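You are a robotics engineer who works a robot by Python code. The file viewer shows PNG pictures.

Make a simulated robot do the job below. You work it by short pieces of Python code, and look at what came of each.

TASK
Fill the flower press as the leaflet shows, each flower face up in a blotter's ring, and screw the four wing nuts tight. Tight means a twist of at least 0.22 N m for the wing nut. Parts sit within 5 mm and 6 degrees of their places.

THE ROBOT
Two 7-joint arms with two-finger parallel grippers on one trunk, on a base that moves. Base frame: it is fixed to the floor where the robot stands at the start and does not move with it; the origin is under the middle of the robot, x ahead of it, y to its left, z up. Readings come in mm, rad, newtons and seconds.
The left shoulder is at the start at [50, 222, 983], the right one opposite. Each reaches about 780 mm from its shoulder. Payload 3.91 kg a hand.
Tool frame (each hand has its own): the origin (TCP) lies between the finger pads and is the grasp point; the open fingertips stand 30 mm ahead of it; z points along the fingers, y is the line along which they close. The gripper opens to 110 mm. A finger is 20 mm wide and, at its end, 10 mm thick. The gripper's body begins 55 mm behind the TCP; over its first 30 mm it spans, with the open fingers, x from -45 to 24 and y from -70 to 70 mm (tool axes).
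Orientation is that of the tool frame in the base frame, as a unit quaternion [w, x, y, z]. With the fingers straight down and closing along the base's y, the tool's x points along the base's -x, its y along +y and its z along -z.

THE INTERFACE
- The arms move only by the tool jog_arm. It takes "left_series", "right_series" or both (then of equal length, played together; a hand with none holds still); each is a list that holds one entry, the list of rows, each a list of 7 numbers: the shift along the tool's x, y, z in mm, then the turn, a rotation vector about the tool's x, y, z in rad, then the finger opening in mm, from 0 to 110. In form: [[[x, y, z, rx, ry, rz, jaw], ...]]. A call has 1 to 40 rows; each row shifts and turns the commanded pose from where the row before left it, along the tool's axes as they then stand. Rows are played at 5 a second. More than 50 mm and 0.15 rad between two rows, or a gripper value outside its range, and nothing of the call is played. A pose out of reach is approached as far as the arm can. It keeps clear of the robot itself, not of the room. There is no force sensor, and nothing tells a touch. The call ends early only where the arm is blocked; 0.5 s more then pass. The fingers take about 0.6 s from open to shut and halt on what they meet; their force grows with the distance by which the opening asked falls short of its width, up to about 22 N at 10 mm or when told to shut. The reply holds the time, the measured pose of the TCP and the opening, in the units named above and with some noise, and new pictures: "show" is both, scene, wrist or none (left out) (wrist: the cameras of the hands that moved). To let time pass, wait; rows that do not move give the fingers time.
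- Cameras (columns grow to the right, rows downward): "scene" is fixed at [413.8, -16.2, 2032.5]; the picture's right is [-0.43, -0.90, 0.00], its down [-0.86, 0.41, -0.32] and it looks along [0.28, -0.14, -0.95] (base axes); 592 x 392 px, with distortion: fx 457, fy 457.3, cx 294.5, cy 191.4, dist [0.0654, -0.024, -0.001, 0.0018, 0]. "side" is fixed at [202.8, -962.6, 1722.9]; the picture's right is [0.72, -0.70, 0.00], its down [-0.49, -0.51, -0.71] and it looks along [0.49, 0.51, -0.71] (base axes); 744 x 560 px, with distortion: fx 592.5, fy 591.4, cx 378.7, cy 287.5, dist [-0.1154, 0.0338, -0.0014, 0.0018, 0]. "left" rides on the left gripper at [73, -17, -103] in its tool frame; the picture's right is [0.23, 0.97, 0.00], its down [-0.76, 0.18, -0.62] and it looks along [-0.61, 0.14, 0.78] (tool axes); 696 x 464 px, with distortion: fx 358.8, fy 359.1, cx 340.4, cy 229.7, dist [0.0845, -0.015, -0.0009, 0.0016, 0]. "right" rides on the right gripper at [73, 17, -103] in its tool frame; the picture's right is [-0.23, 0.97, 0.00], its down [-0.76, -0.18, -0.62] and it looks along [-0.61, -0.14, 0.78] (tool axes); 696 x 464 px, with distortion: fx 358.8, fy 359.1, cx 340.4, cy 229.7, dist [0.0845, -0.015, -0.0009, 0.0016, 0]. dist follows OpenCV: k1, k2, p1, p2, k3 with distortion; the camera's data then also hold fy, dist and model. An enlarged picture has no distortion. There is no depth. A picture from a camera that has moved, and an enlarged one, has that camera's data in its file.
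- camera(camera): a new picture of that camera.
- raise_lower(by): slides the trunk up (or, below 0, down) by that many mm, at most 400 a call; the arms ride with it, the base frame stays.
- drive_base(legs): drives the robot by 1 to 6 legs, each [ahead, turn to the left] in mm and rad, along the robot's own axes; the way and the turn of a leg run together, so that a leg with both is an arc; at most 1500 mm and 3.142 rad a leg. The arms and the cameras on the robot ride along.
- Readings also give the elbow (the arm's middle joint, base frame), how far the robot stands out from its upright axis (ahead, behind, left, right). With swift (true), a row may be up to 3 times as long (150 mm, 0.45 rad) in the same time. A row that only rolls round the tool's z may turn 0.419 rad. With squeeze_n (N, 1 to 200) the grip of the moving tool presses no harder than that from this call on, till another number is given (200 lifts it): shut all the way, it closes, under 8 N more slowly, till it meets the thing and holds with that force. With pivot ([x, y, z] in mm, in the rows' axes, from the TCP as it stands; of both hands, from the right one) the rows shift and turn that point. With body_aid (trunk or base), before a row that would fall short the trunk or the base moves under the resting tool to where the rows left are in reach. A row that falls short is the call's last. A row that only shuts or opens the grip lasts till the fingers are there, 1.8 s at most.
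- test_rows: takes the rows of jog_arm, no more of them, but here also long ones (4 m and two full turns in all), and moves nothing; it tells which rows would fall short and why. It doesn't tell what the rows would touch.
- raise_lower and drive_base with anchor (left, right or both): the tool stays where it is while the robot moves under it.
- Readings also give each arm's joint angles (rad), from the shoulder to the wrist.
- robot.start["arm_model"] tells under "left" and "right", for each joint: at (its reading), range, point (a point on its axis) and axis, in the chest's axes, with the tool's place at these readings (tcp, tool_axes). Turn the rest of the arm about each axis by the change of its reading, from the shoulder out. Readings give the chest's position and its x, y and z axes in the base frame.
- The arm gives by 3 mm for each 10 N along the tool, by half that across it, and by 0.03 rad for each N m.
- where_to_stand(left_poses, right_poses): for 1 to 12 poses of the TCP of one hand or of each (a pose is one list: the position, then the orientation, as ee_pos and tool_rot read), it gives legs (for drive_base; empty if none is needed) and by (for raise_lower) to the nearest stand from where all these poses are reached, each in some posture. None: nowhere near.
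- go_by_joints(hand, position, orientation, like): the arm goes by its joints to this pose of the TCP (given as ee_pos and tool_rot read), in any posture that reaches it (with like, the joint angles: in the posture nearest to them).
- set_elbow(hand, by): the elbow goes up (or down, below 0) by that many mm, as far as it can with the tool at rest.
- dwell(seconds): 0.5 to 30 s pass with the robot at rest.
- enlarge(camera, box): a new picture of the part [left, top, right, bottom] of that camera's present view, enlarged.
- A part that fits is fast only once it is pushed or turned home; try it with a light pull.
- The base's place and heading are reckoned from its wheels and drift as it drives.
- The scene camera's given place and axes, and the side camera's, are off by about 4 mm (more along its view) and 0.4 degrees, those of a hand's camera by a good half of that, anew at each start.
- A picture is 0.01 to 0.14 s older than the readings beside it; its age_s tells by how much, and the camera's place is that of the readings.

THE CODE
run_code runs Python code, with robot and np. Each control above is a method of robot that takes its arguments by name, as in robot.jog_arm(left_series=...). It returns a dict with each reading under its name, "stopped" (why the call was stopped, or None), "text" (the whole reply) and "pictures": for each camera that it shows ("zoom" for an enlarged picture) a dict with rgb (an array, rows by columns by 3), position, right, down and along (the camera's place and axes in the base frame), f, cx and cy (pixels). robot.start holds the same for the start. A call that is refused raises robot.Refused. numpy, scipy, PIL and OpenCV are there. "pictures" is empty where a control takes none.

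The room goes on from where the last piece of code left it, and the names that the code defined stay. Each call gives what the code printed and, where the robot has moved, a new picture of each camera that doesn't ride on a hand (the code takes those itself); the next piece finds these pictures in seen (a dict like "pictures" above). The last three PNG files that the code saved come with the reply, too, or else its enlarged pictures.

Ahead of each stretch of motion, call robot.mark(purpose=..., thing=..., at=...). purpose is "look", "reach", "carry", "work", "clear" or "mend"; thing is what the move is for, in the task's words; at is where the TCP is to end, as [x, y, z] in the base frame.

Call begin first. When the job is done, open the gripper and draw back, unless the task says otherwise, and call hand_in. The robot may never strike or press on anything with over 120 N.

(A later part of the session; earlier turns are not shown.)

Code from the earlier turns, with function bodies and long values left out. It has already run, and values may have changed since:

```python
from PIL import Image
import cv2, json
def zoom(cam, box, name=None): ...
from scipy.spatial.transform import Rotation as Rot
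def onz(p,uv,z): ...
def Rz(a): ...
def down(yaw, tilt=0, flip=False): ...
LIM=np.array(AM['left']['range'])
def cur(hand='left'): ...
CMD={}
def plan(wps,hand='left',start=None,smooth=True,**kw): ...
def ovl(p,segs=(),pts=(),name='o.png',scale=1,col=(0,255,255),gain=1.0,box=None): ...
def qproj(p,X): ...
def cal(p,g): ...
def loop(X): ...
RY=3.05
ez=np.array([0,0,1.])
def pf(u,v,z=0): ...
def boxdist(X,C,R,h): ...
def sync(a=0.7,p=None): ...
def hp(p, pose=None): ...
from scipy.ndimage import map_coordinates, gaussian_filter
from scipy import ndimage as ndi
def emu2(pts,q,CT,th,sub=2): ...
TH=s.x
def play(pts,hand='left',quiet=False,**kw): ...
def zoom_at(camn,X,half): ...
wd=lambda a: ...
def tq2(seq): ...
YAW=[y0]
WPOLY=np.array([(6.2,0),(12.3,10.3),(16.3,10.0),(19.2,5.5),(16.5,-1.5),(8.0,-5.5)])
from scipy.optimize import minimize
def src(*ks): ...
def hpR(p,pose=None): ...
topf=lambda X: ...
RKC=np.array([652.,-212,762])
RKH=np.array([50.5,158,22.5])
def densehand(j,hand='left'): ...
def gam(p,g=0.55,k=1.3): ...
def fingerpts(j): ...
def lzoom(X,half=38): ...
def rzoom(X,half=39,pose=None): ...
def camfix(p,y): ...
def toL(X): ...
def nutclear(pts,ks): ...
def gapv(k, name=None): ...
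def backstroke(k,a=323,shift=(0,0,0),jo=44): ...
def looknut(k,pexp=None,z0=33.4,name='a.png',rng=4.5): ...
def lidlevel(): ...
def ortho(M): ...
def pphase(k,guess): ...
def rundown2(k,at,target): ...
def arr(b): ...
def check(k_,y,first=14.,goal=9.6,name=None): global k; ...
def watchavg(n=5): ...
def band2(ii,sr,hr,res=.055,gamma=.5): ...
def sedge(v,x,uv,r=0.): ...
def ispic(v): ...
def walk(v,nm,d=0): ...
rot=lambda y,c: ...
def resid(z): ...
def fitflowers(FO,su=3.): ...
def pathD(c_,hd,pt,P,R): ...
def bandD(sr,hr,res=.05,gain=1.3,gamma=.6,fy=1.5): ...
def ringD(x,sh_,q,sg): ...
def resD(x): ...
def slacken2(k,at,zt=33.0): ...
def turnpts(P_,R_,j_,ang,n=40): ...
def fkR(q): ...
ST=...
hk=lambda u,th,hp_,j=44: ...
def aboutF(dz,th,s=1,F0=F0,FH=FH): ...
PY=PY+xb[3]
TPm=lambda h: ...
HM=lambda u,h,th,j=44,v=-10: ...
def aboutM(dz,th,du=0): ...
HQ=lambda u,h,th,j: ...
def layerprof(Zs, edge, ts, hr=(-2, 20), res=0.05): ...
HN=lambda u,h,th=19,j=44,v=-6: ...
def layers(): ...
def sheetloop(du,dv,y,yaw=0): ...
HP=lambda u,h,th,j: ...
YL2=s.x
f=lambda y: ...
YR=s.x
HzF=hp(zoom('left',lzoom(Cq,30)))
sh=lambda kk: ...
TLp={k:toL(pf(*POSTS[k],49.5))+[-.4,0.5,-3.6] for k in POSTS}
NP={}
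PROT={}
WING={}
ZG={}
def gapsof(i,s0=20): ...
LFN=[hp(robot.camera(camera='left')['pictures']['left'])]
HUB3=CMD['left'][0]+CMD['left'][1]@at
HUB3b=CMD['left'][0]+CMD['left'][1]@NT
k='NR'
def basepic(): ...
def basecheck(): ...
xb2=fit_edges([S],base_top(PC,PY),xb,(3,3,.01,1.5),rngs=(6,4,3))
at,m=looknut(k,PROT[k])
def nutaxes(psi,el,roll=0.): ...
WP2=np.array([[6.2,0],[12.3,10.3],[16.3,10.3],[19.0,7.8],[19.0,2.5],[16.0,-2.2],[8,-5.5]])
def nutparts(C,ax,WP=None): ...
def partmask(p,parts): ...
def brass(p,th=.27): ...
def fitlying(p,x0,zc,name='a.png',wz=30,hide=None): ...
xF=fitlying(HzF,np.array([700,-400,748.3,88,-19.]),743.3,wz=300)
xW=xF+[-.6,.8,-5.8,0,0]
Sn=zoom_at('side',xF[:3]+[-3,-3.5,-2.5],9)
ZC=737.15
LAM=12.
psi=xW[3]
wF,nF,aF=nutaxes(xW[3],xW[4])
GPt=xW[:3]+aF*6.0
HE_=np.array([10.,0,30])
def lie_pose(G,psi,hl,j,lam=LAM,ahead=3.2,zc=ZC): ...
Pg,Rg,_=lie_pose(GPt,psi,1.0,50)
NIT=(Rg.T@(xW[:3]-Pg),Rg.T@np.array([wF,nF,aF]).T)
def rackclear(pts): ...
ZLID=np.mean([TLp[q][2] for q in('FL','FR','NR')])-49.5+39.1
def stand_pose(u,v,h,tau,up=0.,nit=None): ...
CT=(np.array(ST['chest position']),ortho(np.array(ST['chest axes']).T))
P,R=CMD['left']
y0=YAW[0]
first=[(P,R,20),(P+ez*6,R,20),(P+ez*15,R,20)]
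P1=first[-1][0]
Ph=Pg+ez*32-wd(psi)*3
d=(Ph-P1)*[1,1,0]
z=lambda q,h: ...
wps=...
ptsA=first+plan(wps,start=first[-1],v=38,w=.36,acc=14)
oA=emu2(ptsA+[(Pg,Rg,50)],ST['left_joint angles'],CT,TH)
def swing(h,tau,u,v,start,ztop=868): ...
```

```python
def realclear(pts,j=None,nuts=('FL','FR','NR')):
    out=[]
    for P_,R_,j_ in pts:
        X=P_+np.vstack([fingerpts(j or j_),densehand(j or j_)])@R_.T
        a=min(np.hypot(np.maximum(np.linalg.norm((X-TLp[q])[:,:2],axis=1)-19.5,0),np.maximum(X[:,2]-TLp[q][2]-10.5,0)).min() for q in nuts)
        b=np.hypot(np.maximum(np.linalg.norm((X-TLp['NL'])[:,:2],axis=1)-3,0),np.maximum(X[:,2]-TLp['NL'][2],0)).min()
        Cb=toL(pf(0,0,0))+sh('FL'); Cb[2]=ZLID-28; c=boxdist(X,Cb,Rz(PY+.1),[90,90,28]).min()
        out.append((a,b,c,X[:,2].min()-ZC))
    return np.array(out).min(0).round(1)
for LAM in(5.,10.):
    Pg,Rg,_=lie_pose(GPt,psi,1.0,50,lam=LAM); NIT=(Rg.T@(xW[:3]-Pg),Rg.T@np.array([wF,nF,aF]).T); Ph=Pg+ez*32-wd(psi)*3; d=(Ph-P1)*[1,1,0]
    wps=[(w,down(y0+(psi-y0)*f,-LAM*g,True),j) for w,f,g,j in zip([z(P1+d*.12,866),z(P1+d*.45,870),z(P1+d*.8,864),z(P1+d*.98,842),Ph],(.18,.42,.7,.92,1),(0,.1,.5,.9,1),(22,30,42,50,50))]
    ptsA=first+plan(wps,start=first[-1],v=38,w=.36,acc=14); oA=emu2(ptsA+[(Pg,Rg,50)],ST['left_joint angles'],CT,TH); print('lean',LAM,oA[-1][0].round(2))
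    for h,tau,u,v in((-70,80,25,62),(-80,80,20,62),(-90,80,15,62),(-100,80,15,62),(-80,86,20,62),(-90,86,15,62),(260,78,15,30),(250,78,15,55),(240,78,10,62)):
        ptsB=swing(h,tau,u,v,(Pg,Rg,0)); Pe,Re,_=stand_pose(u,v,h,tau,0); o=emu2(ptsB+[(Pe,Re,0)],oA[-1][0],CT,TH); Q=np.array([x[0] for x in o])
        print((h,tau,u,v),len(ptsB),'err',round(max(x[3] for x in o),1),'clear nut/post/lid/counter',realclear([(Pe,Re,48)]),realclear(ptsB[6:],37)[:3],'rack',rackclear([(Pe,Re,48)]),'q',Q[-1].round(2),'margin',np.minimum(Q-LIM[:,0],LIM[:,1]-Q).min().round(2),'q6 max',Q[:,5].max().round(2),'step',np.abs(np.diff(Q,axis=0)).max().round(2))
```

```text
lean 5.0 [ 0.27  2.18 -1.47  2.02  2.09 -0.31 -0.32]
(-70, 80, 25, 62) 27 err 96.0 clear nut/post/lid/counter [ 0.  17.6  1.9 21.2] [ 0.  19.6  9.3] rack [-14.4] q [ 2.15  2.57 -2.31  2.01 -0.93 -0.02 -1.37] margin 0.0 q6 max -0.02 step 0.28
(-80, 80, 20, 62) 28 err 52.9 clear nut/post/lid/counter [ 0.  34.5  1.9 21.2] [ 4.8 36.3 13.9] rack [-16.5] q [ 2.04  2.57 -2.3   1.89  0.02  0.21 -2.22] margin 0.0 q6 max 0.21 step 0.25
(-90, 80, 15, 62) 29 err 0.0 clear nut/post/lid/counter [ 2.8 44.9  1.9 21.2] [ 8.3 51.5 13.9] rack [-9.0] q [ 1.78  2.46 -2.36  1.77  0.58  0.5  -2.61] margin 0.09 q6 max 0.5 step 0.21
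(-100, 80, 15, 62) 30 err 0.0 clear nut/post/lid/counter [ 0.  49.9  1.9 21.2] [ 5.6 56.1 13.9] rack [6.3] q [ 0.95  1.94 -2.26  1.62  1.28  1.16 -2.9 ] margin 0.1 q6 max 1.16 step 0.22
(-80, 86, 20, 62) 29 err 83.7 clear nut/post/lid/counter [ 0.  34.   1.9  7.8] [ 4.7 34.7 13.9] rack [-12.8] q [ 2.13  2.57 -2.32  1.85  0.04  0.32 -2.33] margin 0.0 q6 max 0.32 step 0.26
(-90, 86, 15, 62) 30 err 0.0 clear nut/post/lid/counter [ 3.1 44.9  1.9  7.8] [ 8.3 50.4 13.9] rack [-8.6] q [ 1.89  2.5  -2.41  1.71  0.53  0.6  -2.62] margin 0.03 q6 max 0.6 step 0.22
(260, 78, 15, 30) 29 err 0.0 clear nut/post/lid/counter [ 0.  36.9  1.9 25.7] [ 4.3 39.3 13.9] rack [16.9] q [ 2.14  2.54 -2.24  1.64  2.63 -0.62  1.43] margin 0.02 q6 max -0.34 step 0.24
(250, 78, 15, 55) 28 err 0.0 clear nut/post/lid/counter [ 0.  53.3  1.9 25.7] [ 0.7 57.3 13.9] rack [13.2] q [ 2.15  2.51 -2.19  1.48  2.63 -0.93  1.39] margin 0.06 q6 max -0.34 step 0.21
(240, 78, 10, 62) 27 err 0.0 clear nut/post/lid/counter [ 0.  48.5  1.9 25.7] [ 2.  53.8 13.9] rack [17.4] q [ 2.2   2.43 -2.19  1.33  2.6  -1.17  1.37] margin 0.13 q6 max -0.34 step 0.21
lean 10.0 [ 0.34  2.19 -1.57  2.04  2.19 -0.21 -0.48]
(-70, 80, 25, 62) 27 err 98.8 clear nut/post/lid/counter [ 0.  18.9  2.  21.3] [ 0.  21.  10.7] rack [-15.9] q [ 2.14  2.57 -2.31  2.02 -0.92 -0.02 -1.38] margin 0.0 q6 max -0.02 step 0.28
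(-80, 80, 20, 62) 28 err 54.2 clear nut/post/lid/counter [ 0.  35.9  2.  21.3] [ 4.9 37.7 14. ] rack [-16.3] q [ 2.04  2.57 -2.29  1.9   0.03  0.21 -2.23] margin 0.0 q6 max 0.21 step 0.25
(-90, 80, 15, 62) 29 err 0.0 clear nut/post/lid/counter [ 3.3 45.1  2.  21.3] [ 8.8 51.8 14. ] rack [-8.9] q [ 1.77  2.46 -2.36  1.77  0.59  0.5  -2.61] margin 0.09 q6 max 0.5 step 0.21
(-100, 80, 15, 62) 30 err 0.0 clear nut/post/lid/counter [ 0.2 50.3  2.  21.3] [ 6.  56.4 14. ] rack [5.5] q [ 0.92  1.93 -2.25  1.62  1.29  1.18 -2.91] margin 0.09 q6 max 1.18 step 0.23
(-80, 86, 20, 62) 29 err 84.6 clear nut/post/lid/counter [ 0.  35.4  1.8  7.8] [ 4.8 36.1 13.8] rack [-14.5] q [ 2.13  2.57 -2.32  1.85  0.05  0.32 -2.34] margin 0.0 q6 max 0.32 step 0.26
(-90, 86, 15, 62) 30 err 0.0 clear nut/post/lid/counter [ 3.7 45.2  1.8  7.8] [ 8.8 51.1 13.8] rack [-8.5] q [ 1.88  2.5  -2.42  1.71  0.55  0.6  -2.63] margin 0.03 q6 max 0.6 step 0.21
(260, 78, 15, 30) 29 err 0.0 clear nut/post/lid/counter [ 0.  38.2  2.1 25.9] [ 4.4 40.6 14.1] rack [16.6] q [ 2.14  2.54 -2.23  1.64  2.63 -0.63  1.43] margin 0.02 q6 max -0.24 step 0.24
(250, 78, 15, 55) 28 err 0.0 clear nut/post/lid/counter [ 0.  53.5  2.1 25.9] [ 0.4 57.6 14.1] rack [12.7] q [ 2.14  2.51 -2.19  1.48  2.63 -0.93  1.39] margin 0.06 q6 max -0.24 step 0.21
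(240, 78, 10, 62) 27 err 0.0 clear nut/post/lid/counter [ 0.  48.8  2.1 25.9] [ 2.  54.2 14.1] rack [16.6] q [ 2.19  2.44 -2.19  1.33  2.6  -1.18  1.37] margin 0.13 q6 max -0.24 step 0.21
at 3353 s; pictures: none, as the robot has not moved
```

```python
LAM=7.
Pg,Rg,_=lie_pose(GPt,psi,1.0,50,lam=LAM); NIT=(Rg.T@(xW[:3]-Pg),Rg.T@np.array([wF,nF,aF]).T); Ph=Pg+ez*32-wd(psi)*3; d=(Ph-P1)*[1,1,0]
wps=[(w,down(y0+(psi-y0)*f,-LAM*g,True),j) for w,f,g,j in zip([z(P1+d*.12,866),z(P1+d*.45,870),z(P1+d*.8,864),z(P1+d*.98,842),Ph],(.18,.42,.7,.92,1),(0,.1,.5,.9,1),(22,30,42,50,50))]
ptsA=first+plan(wps,start=first[-1],v=38,w=.36,acc=14); oA=emu2(ptsA+[(Pg,Rg,50)],ST['left_joint angles'],CT,TH); print('lean',LAM,oA[-1][0].round(2))
for h,tau,u,v in((245,80,-10,62),(245,80,-18,62),(240,80,-20,62),(240,84,-20,62),(235,84,-25,62),(235,84,-30,66),(230,84,-30,66),(240,88,-20,66),(230,88,-32,68)):
    ptsB=swing(h,tau,u,v,(Pg,Rg,0)); Pe,Re,_=stand_pose(u,v,h,tau,0); o=emu2(ptsB+[(Pe,Re,0)],oA[-1][0],CT,TH); Q=np.array([x[0] for x in o])
    print((h,tau,u,v),len(ptsB),'err',round(max(x[3] for x in o),1),'nut/post/lid/counter',realclear([(Pe,Re,46)]),realclear(ptsB[6:],37)[:3],'rack',rackclear([(Pe,Re,46)]),'q',Q[-1].round(2),'margin',np.minimum(Q-LIM[:,0],LIM[:,1]-Q).min().round(2),'E',o[-1][1].round(),'W',o[-1][2].round(),'tilt left',round(float(np.degrees(np.arccos((Re@NIT[1])[2,2]))),1))
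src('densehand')
Sw=cal(zoom('side',[300,230,520,400]),'side'); Pe,Re,_=stand_pose(-20,62,240,84,0); ovl(Sw,pts=Pe+densehand(46)[::3]@Re.T,name='a.png',scale=1.3)
```

```text
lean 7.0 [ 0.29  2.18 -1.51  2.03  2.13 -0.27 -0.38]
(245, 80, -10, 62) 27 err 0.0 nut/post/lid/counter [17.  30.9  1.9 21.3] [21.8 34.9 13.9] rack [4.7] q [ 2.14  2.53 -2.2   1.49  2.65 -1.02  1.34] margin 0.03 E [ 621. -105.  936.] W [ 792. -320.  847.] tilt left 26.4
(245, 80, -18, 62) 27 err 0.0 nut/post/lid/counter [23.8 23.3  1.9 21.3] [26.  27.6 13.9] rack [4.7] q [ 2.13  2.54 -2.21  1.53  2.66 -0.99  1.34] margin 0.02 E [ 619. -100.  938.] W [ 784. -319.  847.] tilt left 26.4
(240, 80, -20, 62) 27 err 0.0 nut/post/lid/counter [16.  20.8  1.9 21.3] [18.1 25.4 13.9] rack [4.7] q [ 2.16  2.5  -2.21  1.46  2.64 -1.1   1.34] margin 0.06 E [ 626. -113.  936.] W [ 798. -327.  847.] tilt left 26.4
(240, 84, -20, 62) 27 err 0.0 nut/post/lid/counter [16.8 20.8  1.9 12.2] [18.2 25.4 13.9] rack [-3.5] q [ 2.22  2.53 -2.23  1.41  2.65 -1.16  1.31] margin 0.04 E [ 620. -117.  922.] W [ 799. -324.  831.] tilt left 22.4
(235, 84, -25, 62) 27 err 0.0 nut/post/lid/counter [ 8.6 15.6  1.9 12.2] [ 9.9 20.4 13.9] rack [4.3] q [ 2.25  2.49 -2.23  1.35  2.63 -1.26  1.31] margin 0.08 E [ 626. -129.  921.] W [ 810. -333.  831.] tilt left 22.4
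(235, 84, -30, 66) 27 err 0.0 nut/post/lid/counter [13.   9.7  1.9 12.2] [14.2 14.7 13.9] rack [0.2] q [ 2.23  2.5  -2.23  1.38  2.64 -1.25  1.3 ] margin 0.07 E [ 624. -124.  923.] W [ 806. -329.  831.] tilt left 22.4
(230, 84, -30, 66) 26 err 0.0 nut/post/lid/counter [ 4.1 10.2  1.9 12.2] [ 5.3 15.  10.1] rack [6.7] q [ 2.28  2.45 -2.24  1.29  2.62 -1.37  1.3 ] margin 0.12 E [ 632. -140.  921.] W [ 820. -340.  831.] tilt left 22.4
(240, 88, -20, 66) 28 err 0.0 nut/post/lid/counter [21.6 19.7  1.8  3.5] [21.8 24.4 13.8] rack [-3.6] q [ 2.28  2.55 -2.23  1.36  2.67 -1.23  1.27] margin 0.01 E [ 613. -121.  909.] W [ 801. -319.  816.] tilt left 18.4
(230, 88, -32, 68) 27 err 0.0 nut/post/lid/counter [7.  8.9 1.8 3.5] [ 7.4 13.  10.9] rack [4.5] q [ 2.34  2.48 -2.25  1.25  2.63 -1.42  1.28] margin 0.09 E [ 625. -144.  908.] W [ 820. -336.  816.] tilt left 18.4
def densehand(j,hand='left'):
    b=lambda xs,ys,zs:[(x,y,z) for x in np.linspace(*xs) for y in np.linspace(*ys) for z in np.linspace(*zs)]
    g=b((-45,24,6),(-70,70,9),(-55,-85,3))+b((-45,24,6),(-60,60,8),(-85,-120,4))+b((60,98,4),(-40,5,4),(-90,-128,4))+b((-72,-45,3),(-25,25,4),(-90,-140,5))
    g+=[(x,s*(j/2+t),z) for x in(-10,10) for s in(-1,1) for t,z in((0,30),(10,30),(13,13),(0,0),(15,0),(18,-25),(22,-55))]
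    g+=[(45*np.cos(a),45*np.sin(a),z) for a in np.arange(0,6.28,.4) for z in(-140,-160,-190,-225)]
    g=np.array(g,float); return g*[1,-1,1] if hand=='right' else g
at 3353 s; pictures: a.png
```

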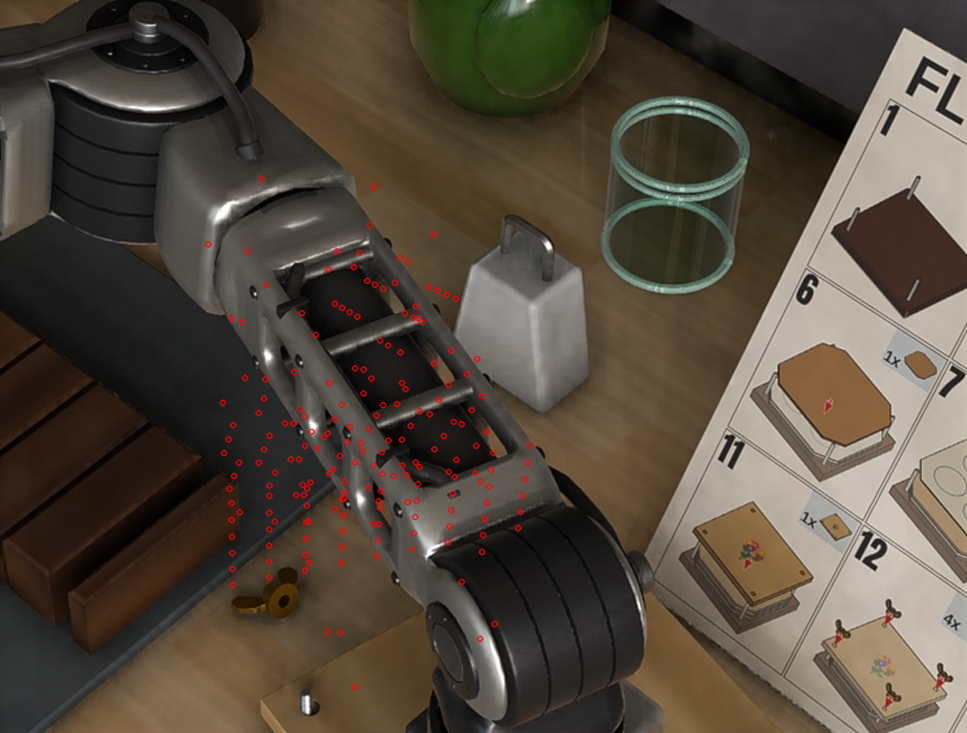

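```python
Bell=onz(Sw,np.array([535,372])/1.3,740.); print('bell',Bell)
for h,tau,u,v in((240,80,-15,50),(240,80,-18,54),(243,80,-14,50)):
    ptsB=swing(h,tau,u,v,(Pg,Rg,0)); Pe,Re,_=stand_pose(u,v,h,tau,0); o=emu2(ptsB+[(Pe,Re,0)],oA[-1][0],CT,TH); Q=np.array([x[0] for x in o])
    print((h,tau,u,v),'nut/post/lid/counter',realclear([(Pe,Re,46)]),realclear(ptsB[6:],37)[:3],'rack',rackclear([(Pe,Re,46)]),'margin',np.minimum(Q-LIM[:,0],LIM[:,1]-Q).min().round(2),'wrist to bell axis',np.linalg.norm((o[-1][2]-Bell)[:2]).round())
ZG['NR']=CMD['left'][0][2]-2.0; print(ZG,NP)
s=tq2(ptsA); cl=realclear(ptsA[4:]); rk=min(rackclear(ptsA)); print(len(ptsA),s,cl,rk); assert 'every' in s and cl.min()>5 and rk>10
robot.mark(purpose='mend',thing='wing nut',at=[float(v) for v in Pg])
play(ptsA,swift=True); YAW[0]=psi; sync(.6)
Lf=hp(robot.camera(camera='left')['pictures']['left']); Hq=hp(zoom('left',lzoom(xW[:3],34))); ovl(Hq,pts=np.vstack(nutparts(xW[:3],nutaxes(xW[3],xW[4]))),name='a.png',scale=1.3,gain=1.3)
Sn=zoom_at('side',xF[:3]+[-3,-3.5,15],22); Image.fromarray(gam(Sn,.8,1.2)).save('b.png'); Image.fromarray(gam(Lf,.8,1.2)).save('c.png')
```

```text
bell [ 898.28 -389.51  740.  ]
(240, 80, -15, 50) nut/post/lid/counter [ 5.2 27.8  1.9 21.3] [ 6.8 32.9 13.9] rack [8.8] margin 0.09 wrist to bell axis 109.0
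(240, 80, -18, 54) nut/post/lid/counter [ 8.4 24.7  1.9 21.3] [10.2 29.7 13.9] rack [5.9] margin 0.08 wrist to bell axis 114.0
(243, 80, -14, 50) nut/post/lid/counter [ 9.2 27.9  1.9 21.3] [11.2 33.1 13.9] rack [6.7] margin 0.06 wrist to bell axis 119.0
{'FL': np.float64(841.7277497211845), 'FR': np.float64(841.2041309519773), 'NR': np.float64(840.6344568338269)} {'FL': array([ 788.47, -511.03,    0.  ]), 'FR': array([ 761.79, -657.1 ,    0.  ]), 'NR': array([ 617.02, -630.89,    0.  ])}
14 every row is in reach [16.  33.3 36.8 32. ] 22.2
t=3356.8 P [ 699.6 -400.1  797. ] dP [ 0.39 -0.92 -4.15] dR [-0.05  0.19 -0.31] jaw 50.6 q [ 0.29  2.27 -1.47  2.06  2.25 -0.33 -0.48] elb [ 649. -256. 1243.] chest z 1071.5
sync [ 0.15 -1.06 -4.26] [-0.04  0.18 -0.26]
at 3357 s; pictures: scene, side, a.png, b.png, c.png
```

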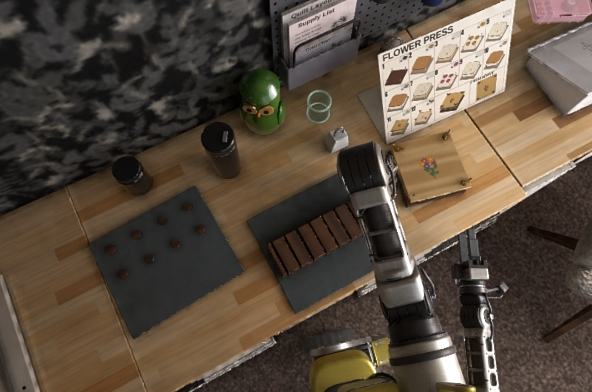

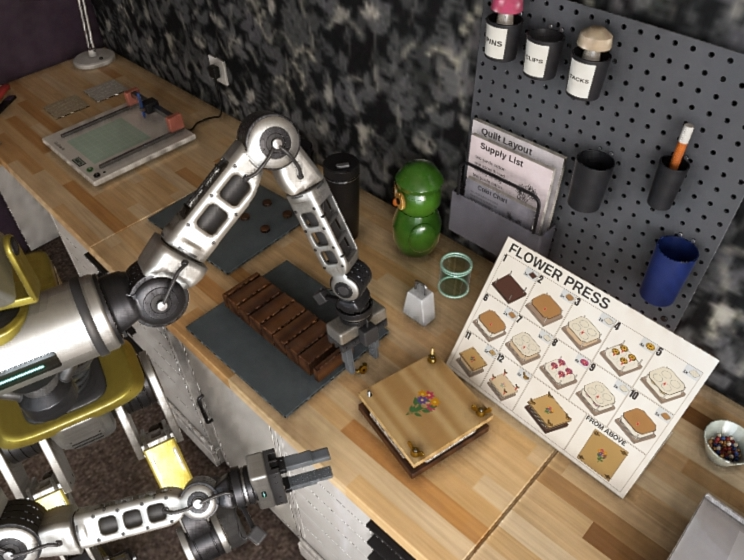

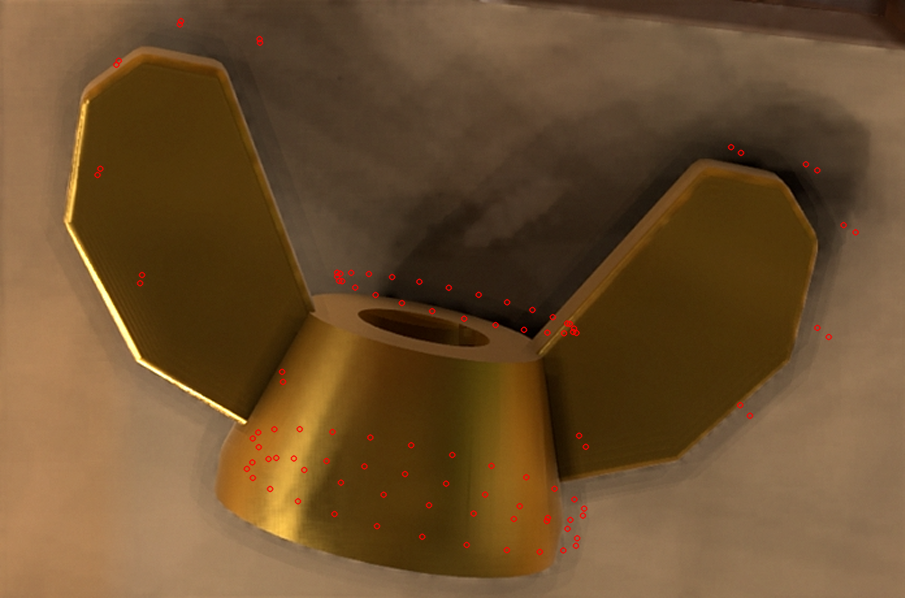

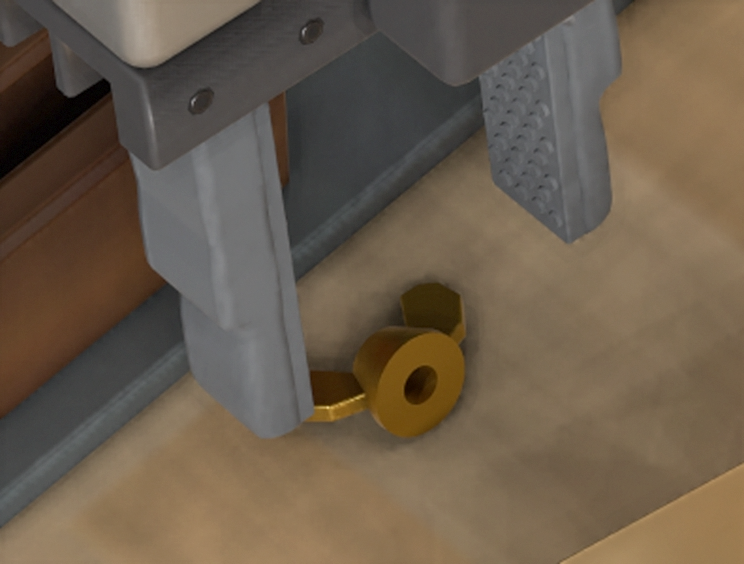

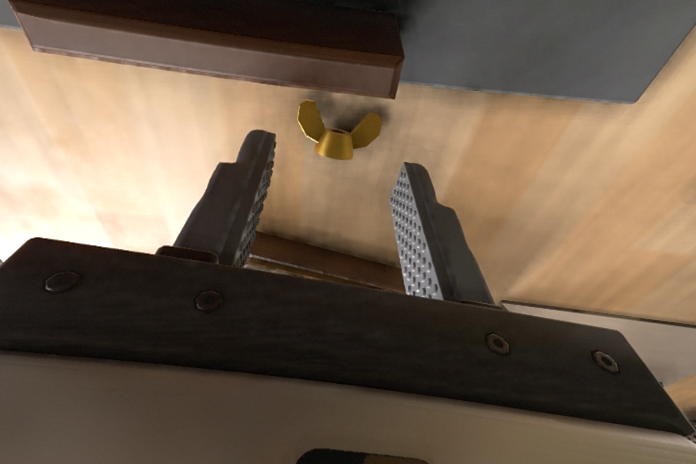

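```python
WP2=np.array([[6.2,0],[12.0,9.7],[16.4,9.7],[18.35,7.4],[18.35,2.4],[13.8,-4.2],[8.0,-6.5]])
def nutparts(C,ax,WP=None):
    w,n,a=ax; t=np.arange(36)*np.pi/18; ring=np.cos(t)[:,None]*w+np.sin(t)[:,None]*n; WP=WP2 if WP is None else WP
    return [np.vstack([C+ring*6.2,C-a*10.4+ring*8.85,C-a*8.9+ring*8.85])]+[np.array([C+w*g*r+a*z+n*b for r,z in WP for b in(-1.5,1.5)]) for g in(-1,1)]
def brass(p,th=.36):
    im=gaussian_filter(p['rgb'].astype(float),(1,1,0)); return np.clip((th-im[...,2]/(im[...,0]+1))/0.1+.5,0,1)
def fitlying2(p,x0,name='a.png'):
    f=brass(p); W=ndi.binary_dilation(partmask(p,nutparts(x0[:3],nutaxes(x0[3],x0[4])))>.5,iterations=40); dv=(x0[:3]-p['position']); dv/=np.linalg.norm(dv)
    B=np.array([p['right'],p['down'],dv*2.5]).T; un=lambda y:np.array([*(x0[:3]+B@y[:3]),x0[3]+y[3],x0[4]+y[4]])
    def cost(y):
        x=un(y); pr=nutparts(x[:3],nutaxes(x[3],x[4])); return (((partmask(p,pr)-f)**2)*W).sum()+3000*(min(pr[1][:,2].min(),pr[2][:,2].min())-pr[0][:,2].min())**2
    y=np.zeros(5)
    for st in(1.5,.6,.25): y=minimize(cost,y,method='Nelder-Mead',options=dict(initial_simplex=y+np.vstack([np.zeros(5),np.diag([st,st,st,2*st,2*st])]),xatol=.02,fatol=1)).x
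    x=un(y); pr=nutparts(x[:3],nutaxes(x[3],x[4])); print('lying nut',x.round(2),'cost',round(cost(y)),'lowest',[round(float(q[:,2].min()),2) for q in pr])
    o=np.ascontiguousarray(gam(p,.8,1.3)); cs,_=cv2.findContours((partmask(p,pr)>.5).astype(np.uint8),cv2.RETR_EXTERNAL,cv2.CHAIN_APPROX_NONE); cv2.drawContours(o,cs,-1,(0,255,255),1); Image.fromarray(o).save(name)
    return x,pr[0][:,2].min()
xN,zc=fitlying2(Hq,xW+[-1,-1.5,0,0,0]); Image.fromarray((brass(Hq)*255).astype(np.uint8)).save('b.png')
print(CMD['left'][0],cur()[0])
```

```text
lying nut [ 697.6  -397.19  747.41   88.39  -23.43] cost 5610 lowest [741.72, 742.17, 742.17]
[ 699.3  -399.81  798.59] [ 699.6 -400.1  797. ]
at 3357 s; pictures: a.png, b.png
```

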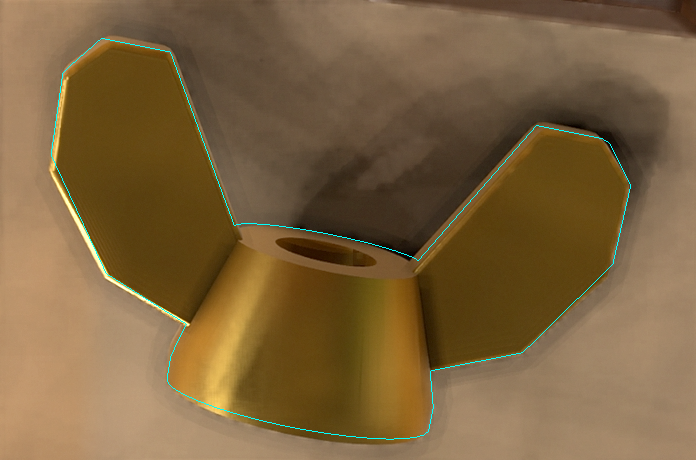

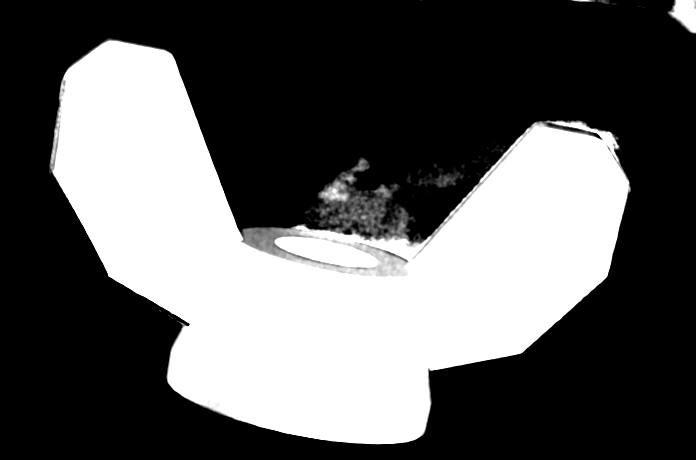

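```python
Sn=zoom_at('side',xF[:3]+[-3,-3.5,15],22); P,R=CMD['left']; j=ST['left_opening']
# the nut in the side camera, on the counter at 740.2
f=brass(Sn,.30); x0=np.array([697.,-403,745.9]); W=ndi.binary_dilation(partmask(Sn,nutparts(x0,nutaxes(87.5,-23.4)))>.5,iterations=12); W[:,:318]=False
c=lambda y:(((partmask(Sn,nutparts(x0+[y[0],y[1],0],nutaxes(87.5,-23.4)))-f)**2)*W).sum()
y=minimize(c,[0,0],method='Nelder-Mead',options=dict(initial_simplex=[[0,0],[1,0],[0,1]],xatol=.02)).x; Nt=x0+[y[0],y[1],0]; print('nut true',Nt)
o=Hq['position']; ims=[]
for zc_ in(738.8,741.9):
    X=o+(xN[:3]-o)*((zc_+5.6-o[2])/(xN[2]-o[2])); Pt=Nt-(X-P)
    segs=[s for sg in(-1,1) for s in loop([Pt+R@[a,sg*j/2,b] for a,b in((10,30),(-10,30),(-10,0),(10,0))])]
    ovl(Sn,segs,pts=np.vstack(nutparts(Nt,nutaxes(87.5,-23.4))[1:]),name='t.png',scale=1,gain=1.3); ims.append(np.array(Image.open('t.png'))[:470,150:660])
Image.fromarray(np.hstack(ims)).resize((1428,658),Image.BICUBIC).save('a.png')
```

```text
nut true [ 696.71 -403.04  745.9 ]
at 3357 s; pictures: t.png, a.png
```

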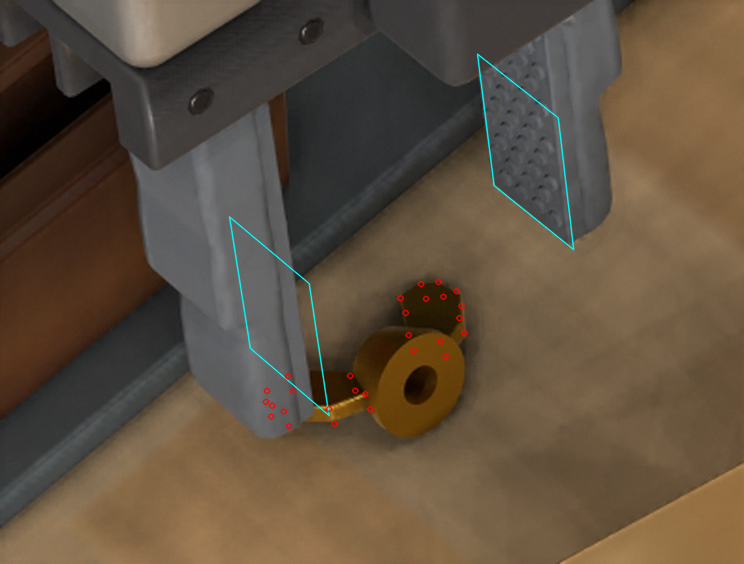

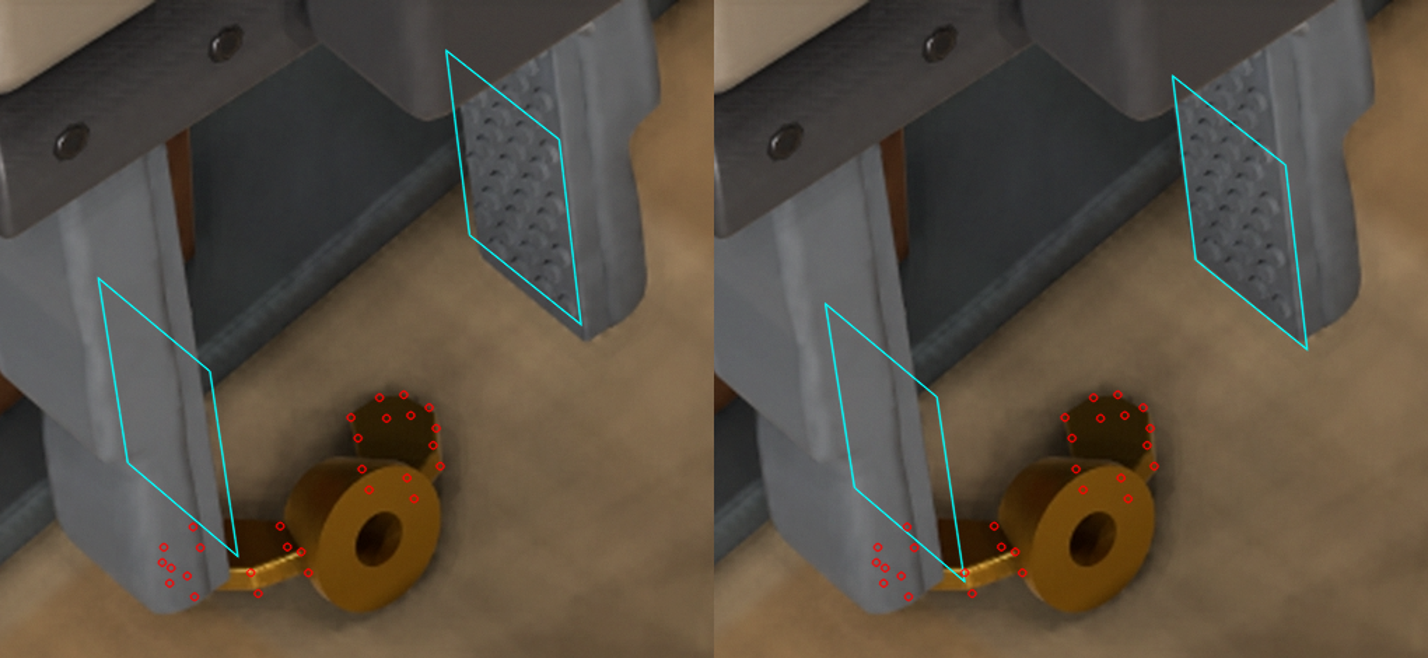

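```python
ZC=741.2; X=o+(xN[:3]-o)*((ZC+5.6-o[2])/(xN[2]-o[2])); xW=np.array([*X,88.2,-23.4]); psi=xW[3]; wF,nF,aF=nutaxes(xW[3],xW[4]); GPt=xW[:3]+aF*5.0
Pg,Rg,_=lie_pose(GPt,psi,0.9,48,lam=LAM,ahead=4.0,zc=ZC); print(xW,Pg,'grip point in tool',Rg.T@(GPt-Pg),rackclear([(Pg,Rg,48)]))
pts=plan([(Pg+ez*9,Rg,48),(Pg,Rg,48)],v=10,acc=5); play(pts,squeeze_n=10)
P,R=CMD['left']; Lf=hp(robot.camera(camera='left')['pictures']['left']); Hq2=hp(zoom('left',lzoom(xW[:3],38)))
Image.fromarray(gam(Hq2,.8,1.3)).save('b.png'); Sn=zoom_at('side',xF[:3]+[-3,-3.5,5],16); Image.fromarray(gam(Sn,.8,1.2)).save('c.png')
try: xN2,zc2=fitlying2(Hq2,xW); print('tip over counter',(P+R@HE_)[2]-zc2,'grip point in tool',R.T@(xN2[:3]+aF*5-P))
except Exception as ex: print(ex)
```

```text
[ 697.63 -397.55  746.8    88.2   -23.4 ] [ 697.71 -395.23  773.1 ] grip point in tool [ 5.7  -0.   27.79] [15.6]
t=3358.1 P [ 698.9 -395.8  772.5] dP [ 1.19 -0.57 -0.6 ] dR [-0.22 -0.36 -0.13] jaw 48.3 q [ 0.23  2.2  -1.48  2.05  2.21 -0.23 -0.42] elb [ 653. -273. 1232.] chest z 1071.5
lying nut [ 697.51 -397.94  744.3    88.84  -23.47] cost 14129 lowest [738.62, 739.07, 739.07]
tip over counter 3.482278233507145 grip point in tool [ 5.61 -0.11 30.32]
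at 3358 s; pictures: scene, side, b.png, c.png, a.png
```

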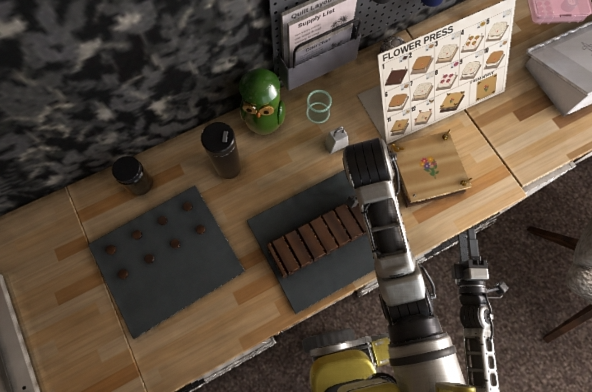

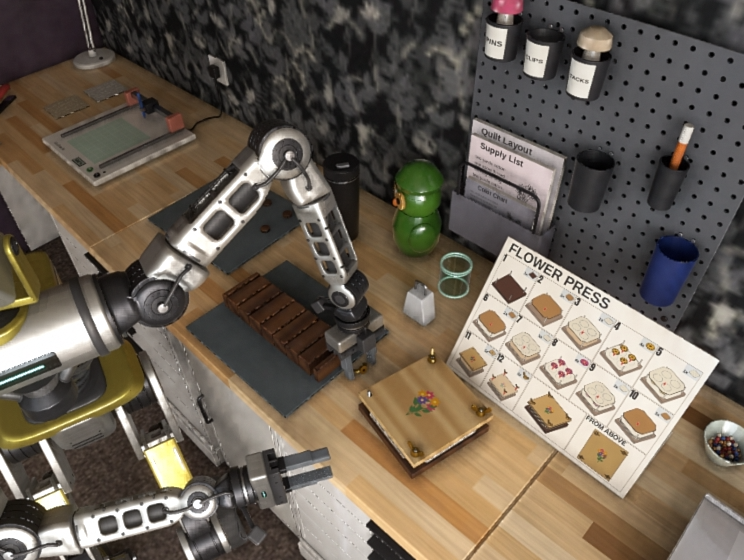

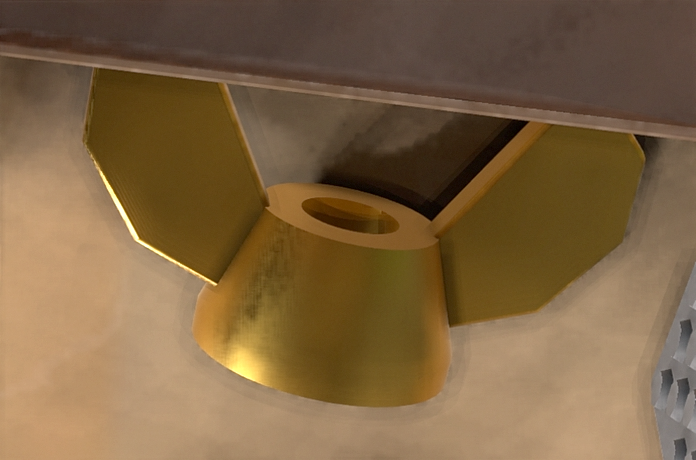

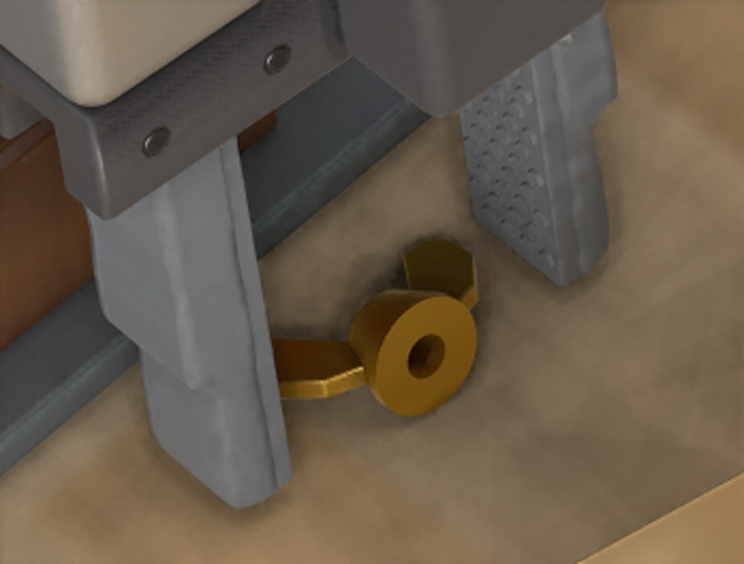

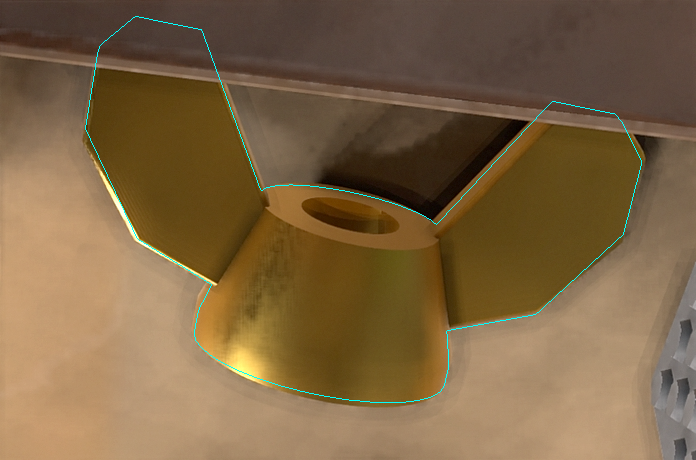

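```python
P,R=CMD['left']; P1=P-ez*1.9
play([(P-ez*1.2,R,48),(P1,R,48),(P1,R,48),(P1,R,0)],squeeze_n=10)
P,R=CMD['left']; Hq3=hp(zoom('left',lzoom(xW[:3],38))); Image.fromarray(gam(Hq3,.8,1.3)).save('b.png'); Sn=zoom_at('side',xF[:3]+[-3,-3.5,5],16); Image.fromarray(gam(Sn,.8,1.2)).save('c.png')
```

```text
t=3359.8 P [ 697.  -396.8  771.5] dP [-0.71 -1.57  0.3 ] dR [-0.38  0.12 -0.24] jaw 36.6 q [ 0.24  2.2  -1.49  2.04  2.22 -0.23 -0.43] elb [ 654. -275. 1225.] chest z 1071.5
at 3360 s; pictures: scene, side, b.png, c.png
```

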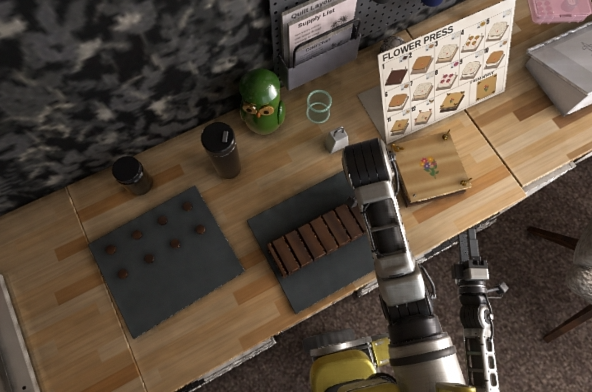

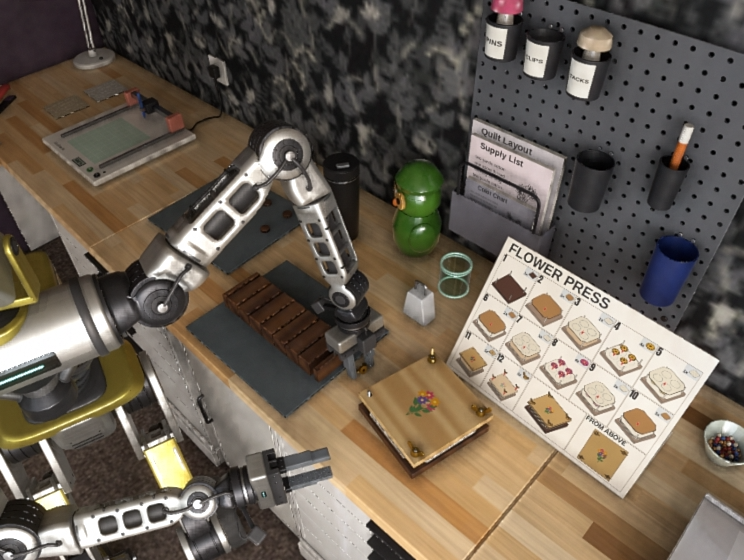

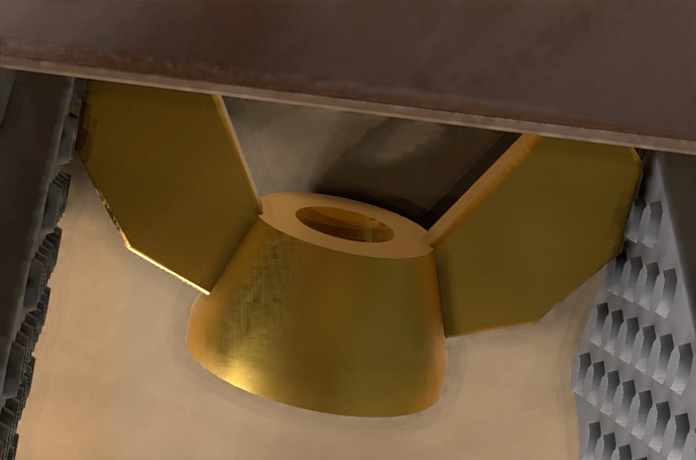

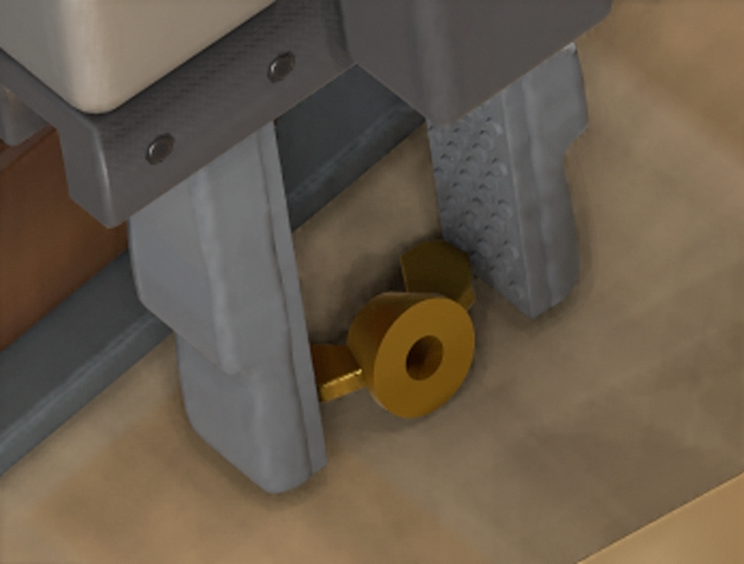

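```python
P,R=CMD['left']; robot.mark(purpose='mend',thing='wing nut',at=[float(v) for v in stand_pose(-15,54,243,80)[0]])
play(plan([(P+ez*26-wd(psi)*2.5,R,0)],v=9,acc=4))
P,R=CMD['left']; Hq4=hp(zoom('left',(250,75,440,200))); Xg=P+R@np.array([1.6,-.1,27.4])
def fitheld(p,x0,name='a.png'):
    # x: hub top in the tool frame, tilt of the axis from tool x toward tool z, yaw
    P,R=CMD['left']; f=brass(p,.33)
    def parts(x):
        a=Rz(x[4])@np.array([np.cos(np.radians(x[3])),0,np.sin(np.radians(x[3]))]); w=Rz(x[4])@np.array([0,1.,0]); A=np.array([w,np.cross(a,w),a]).T; return nutparts(P+R@x[:3],tuple((R@A).T)),A
    W=ndi.binary_dilation(partmask(p,parts(x0)[0])>.5,iterations=30); cost=lambda x:(((partmask(p,parts(x)[0])-f)**2)*W).sum()
    x=np.array(x0,float)
    for st in(1.2,.5,.2): x=minimize(cost,x,method='Nelder-Mead',options=dict(initial_simplex=x+np.vstack([np.zeros(5),np.diag([st,st,st,5*st,2*st])]),xatol=.02,fatol=1)).x
    o=np.ascontiguousarray(gam(p,.8,1.3)); cs,_=cv2.findContours((partmask(p,parts(x)[0])>.5).astype(np.uint8),cv2.RETR_EXTERNAL,cv2.CHAIN_APPROX_NONE); cv2.drawContours(o,cs,-1,(0,255,255),1); Image.fromarray(o).save(name)
    print('held nut',x.round(2),round(cost(x))); return x,parts(x)[1]
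xh,Ah=fitheld(Hq4,[1.5,-.1,27.4,16.4,0])
Sn=zoom_at('side',xF[:3]+[-3,-3.5,25],18); Image.fromarray(gam(Sn,.8,1.2)).save('c.png')
```

```text
t=3361.2 P [ 696.8 -398.   795. ] dP [-0.83 -0.27 -2.2 ] dR [-0.21  0.13 -0.15] jaw 36.3 q [ 0.26  2.27 -1.46  2.07  2.28 -0.29 -0.48] elb [ 644. -263. 1244.] chest z 1072.0
held nut [ 1.07 -0.51 27.25 18.02 -0.36] 815
at 3361 s; pictures: scene, side, a.png, c.png
```

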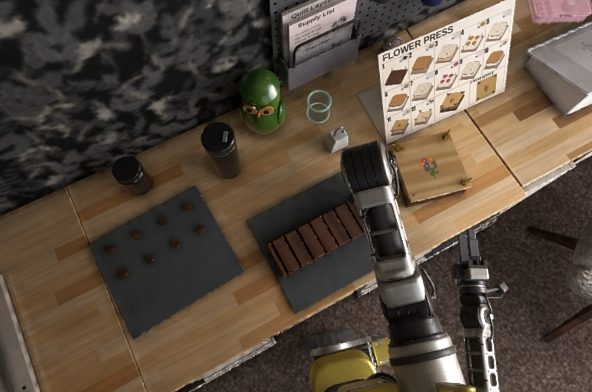

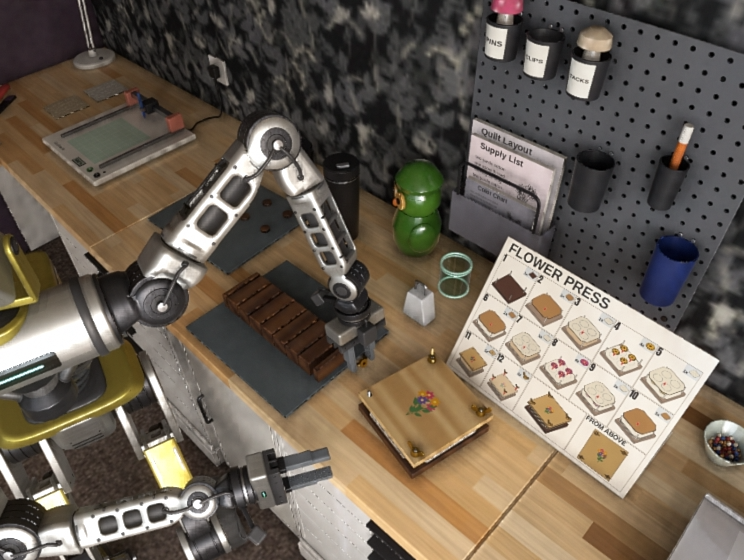

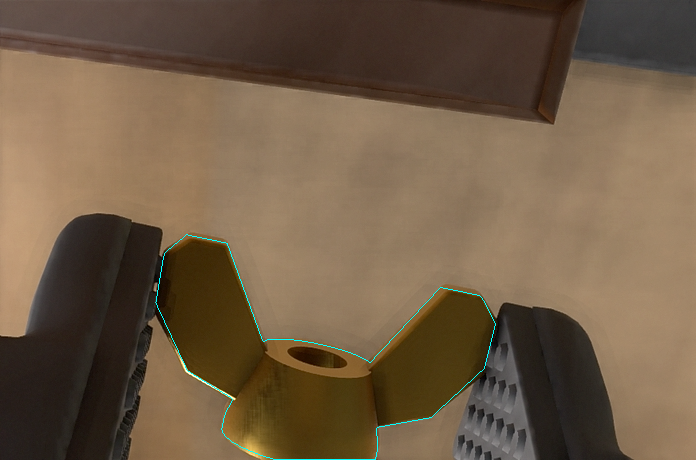

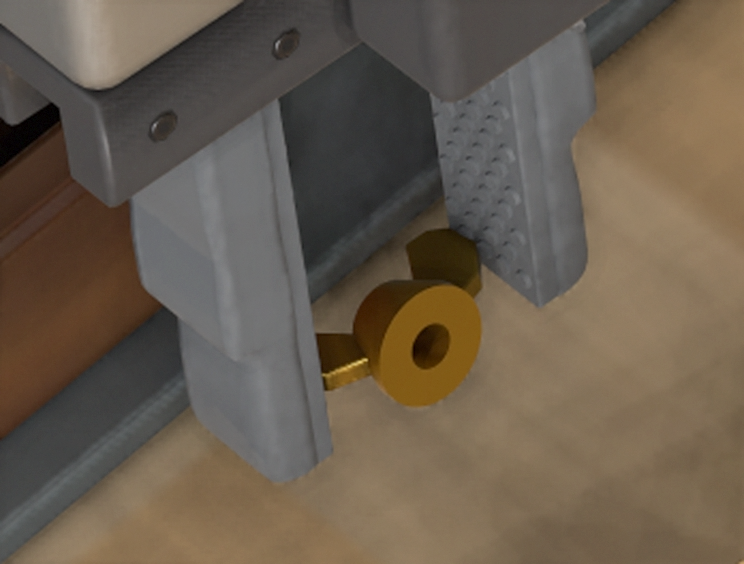

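```python
NIT=(xh[:3],Ah); HS,TS,US,VS=243,80,-14,55
CT=(np.array(ST['chest position']),ortho(np.array(ST['chest axes']).T)); P,R=CMD['left']
Ps,Rs,_=stand_pose(US,VS,HS,TS,16); dd=(Ps-P)*[1,1,0]
w=[(z(P+dd*.12-wd(psi)*2,835),down(psi+(HS-psi)*.08,-LAM+3,True),0),(z(P+dd*.4,868),down(psi+(HS-psi)*.4,0,True),0),(z(P+dd*.7,868),down(psi+(HS-psi)*.75,TS*.28,True),0),(z(P+dd*.92,852),down(psi+(HS-psi)*.97,TS*.68,True),0),(Ps,Rs,0)]
ptsB=plan(w,v=24,w=.14,acc=7); Pe,Re,_=stand_pose(US,VS,HS,TS,0)
s=tq2(ptsB+[(Pe,Re,0)]); cl=realclear(ptsB[3:],37); rk=rackclear([(p[0],p[1],37) for p in ptsB+[(Pe,Re,0)]]); o=emu2(ptsB+[(Pe,Re,0)],ST['left_joint angles'],CT,TH)
low=[round(float(np.vstack(nutparts(p[0]+p[1]@NIT[0],tuple((p[1]@NIT[1]).T)))[:,2].min()-ZLID)) for p in ptsB]
print(len(ptsB),s,cl,rk,'\nnut over lid',low,'\nv',[round(float(topf(p[0]+p[1]@NIT[0])[1])) for p in ptsB],o[-1][0].round(2),max(x[3] for x in o))
assert 'every' in s and cl[:3].min()>6 and min(rk)>4
play(ptsB); YAW[0]=HS
P,R=CMD['left']; Hq4=hp(zoom('left',(250,75,440,200))); xh2,Ah2=fitheld(Hq4,xh)
Xs=pf(US,VS,50); Zr=camfix(hpR(zoom('right',rzoom(Xs))),YR); Image.fromarray(gam(Zr,.8,1.2)).save('b.png'); Sn=cal(zoom('side',[310,280,480,420]),'side'); Image.fromarray(gam(Sn,.8,1.2)).save('c.png')
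```

```text
27 every row is in reach [17.6 33.5 17.8 33.1] [25.7, 32.4, 40.8, 47.1, 52.6, 57.6, 61.8, 65.2, 67.8, 69.8, 72.4, 75.8, 79.1, 81.6, 84.9, 89.0, 93.9, 99.7, 98.1, 88.7, 79.8, 71.8, 62.3, 44.9, 35.0, 27.0, 20.6, 4.8] 
nut over lid [-26, -12, 5, 14, 22, 29, 33, 37, 38, 38, 38, 38, 37, 37, 37, 37, 37, 36, 35, 33, 31, 28, 26, 23, 20, 17, 16] 
v [170, 166, 160, 155, 151, 147, 144, 141, 137, 133, 129, 124, 119, 114, 109, 104, 99, 92, 86, 79, 73, 68, 63, 59, 56, 54, 54] [ 2.16  2.51 -2.21  1.49  2.64 -1.04  1.35] 0.00241948840420822
t=3366.9 P [ 708.  -495.1  827.3] dP [-0.18  0.28 -2.23] dR [ 0.05 -0.15 -0.01] jaw 36.3 q [ 2.08  2.49 -2.19  1.52  2.71 -1.01  1.33] elb [ 629. -107.  950.] chest z 1071.2
held nut [ 0.52 -0.47 27.47 22.44 -0.68] 2563
at 3367 s; pictures: scene, side, a.png, b.png, c.png
```

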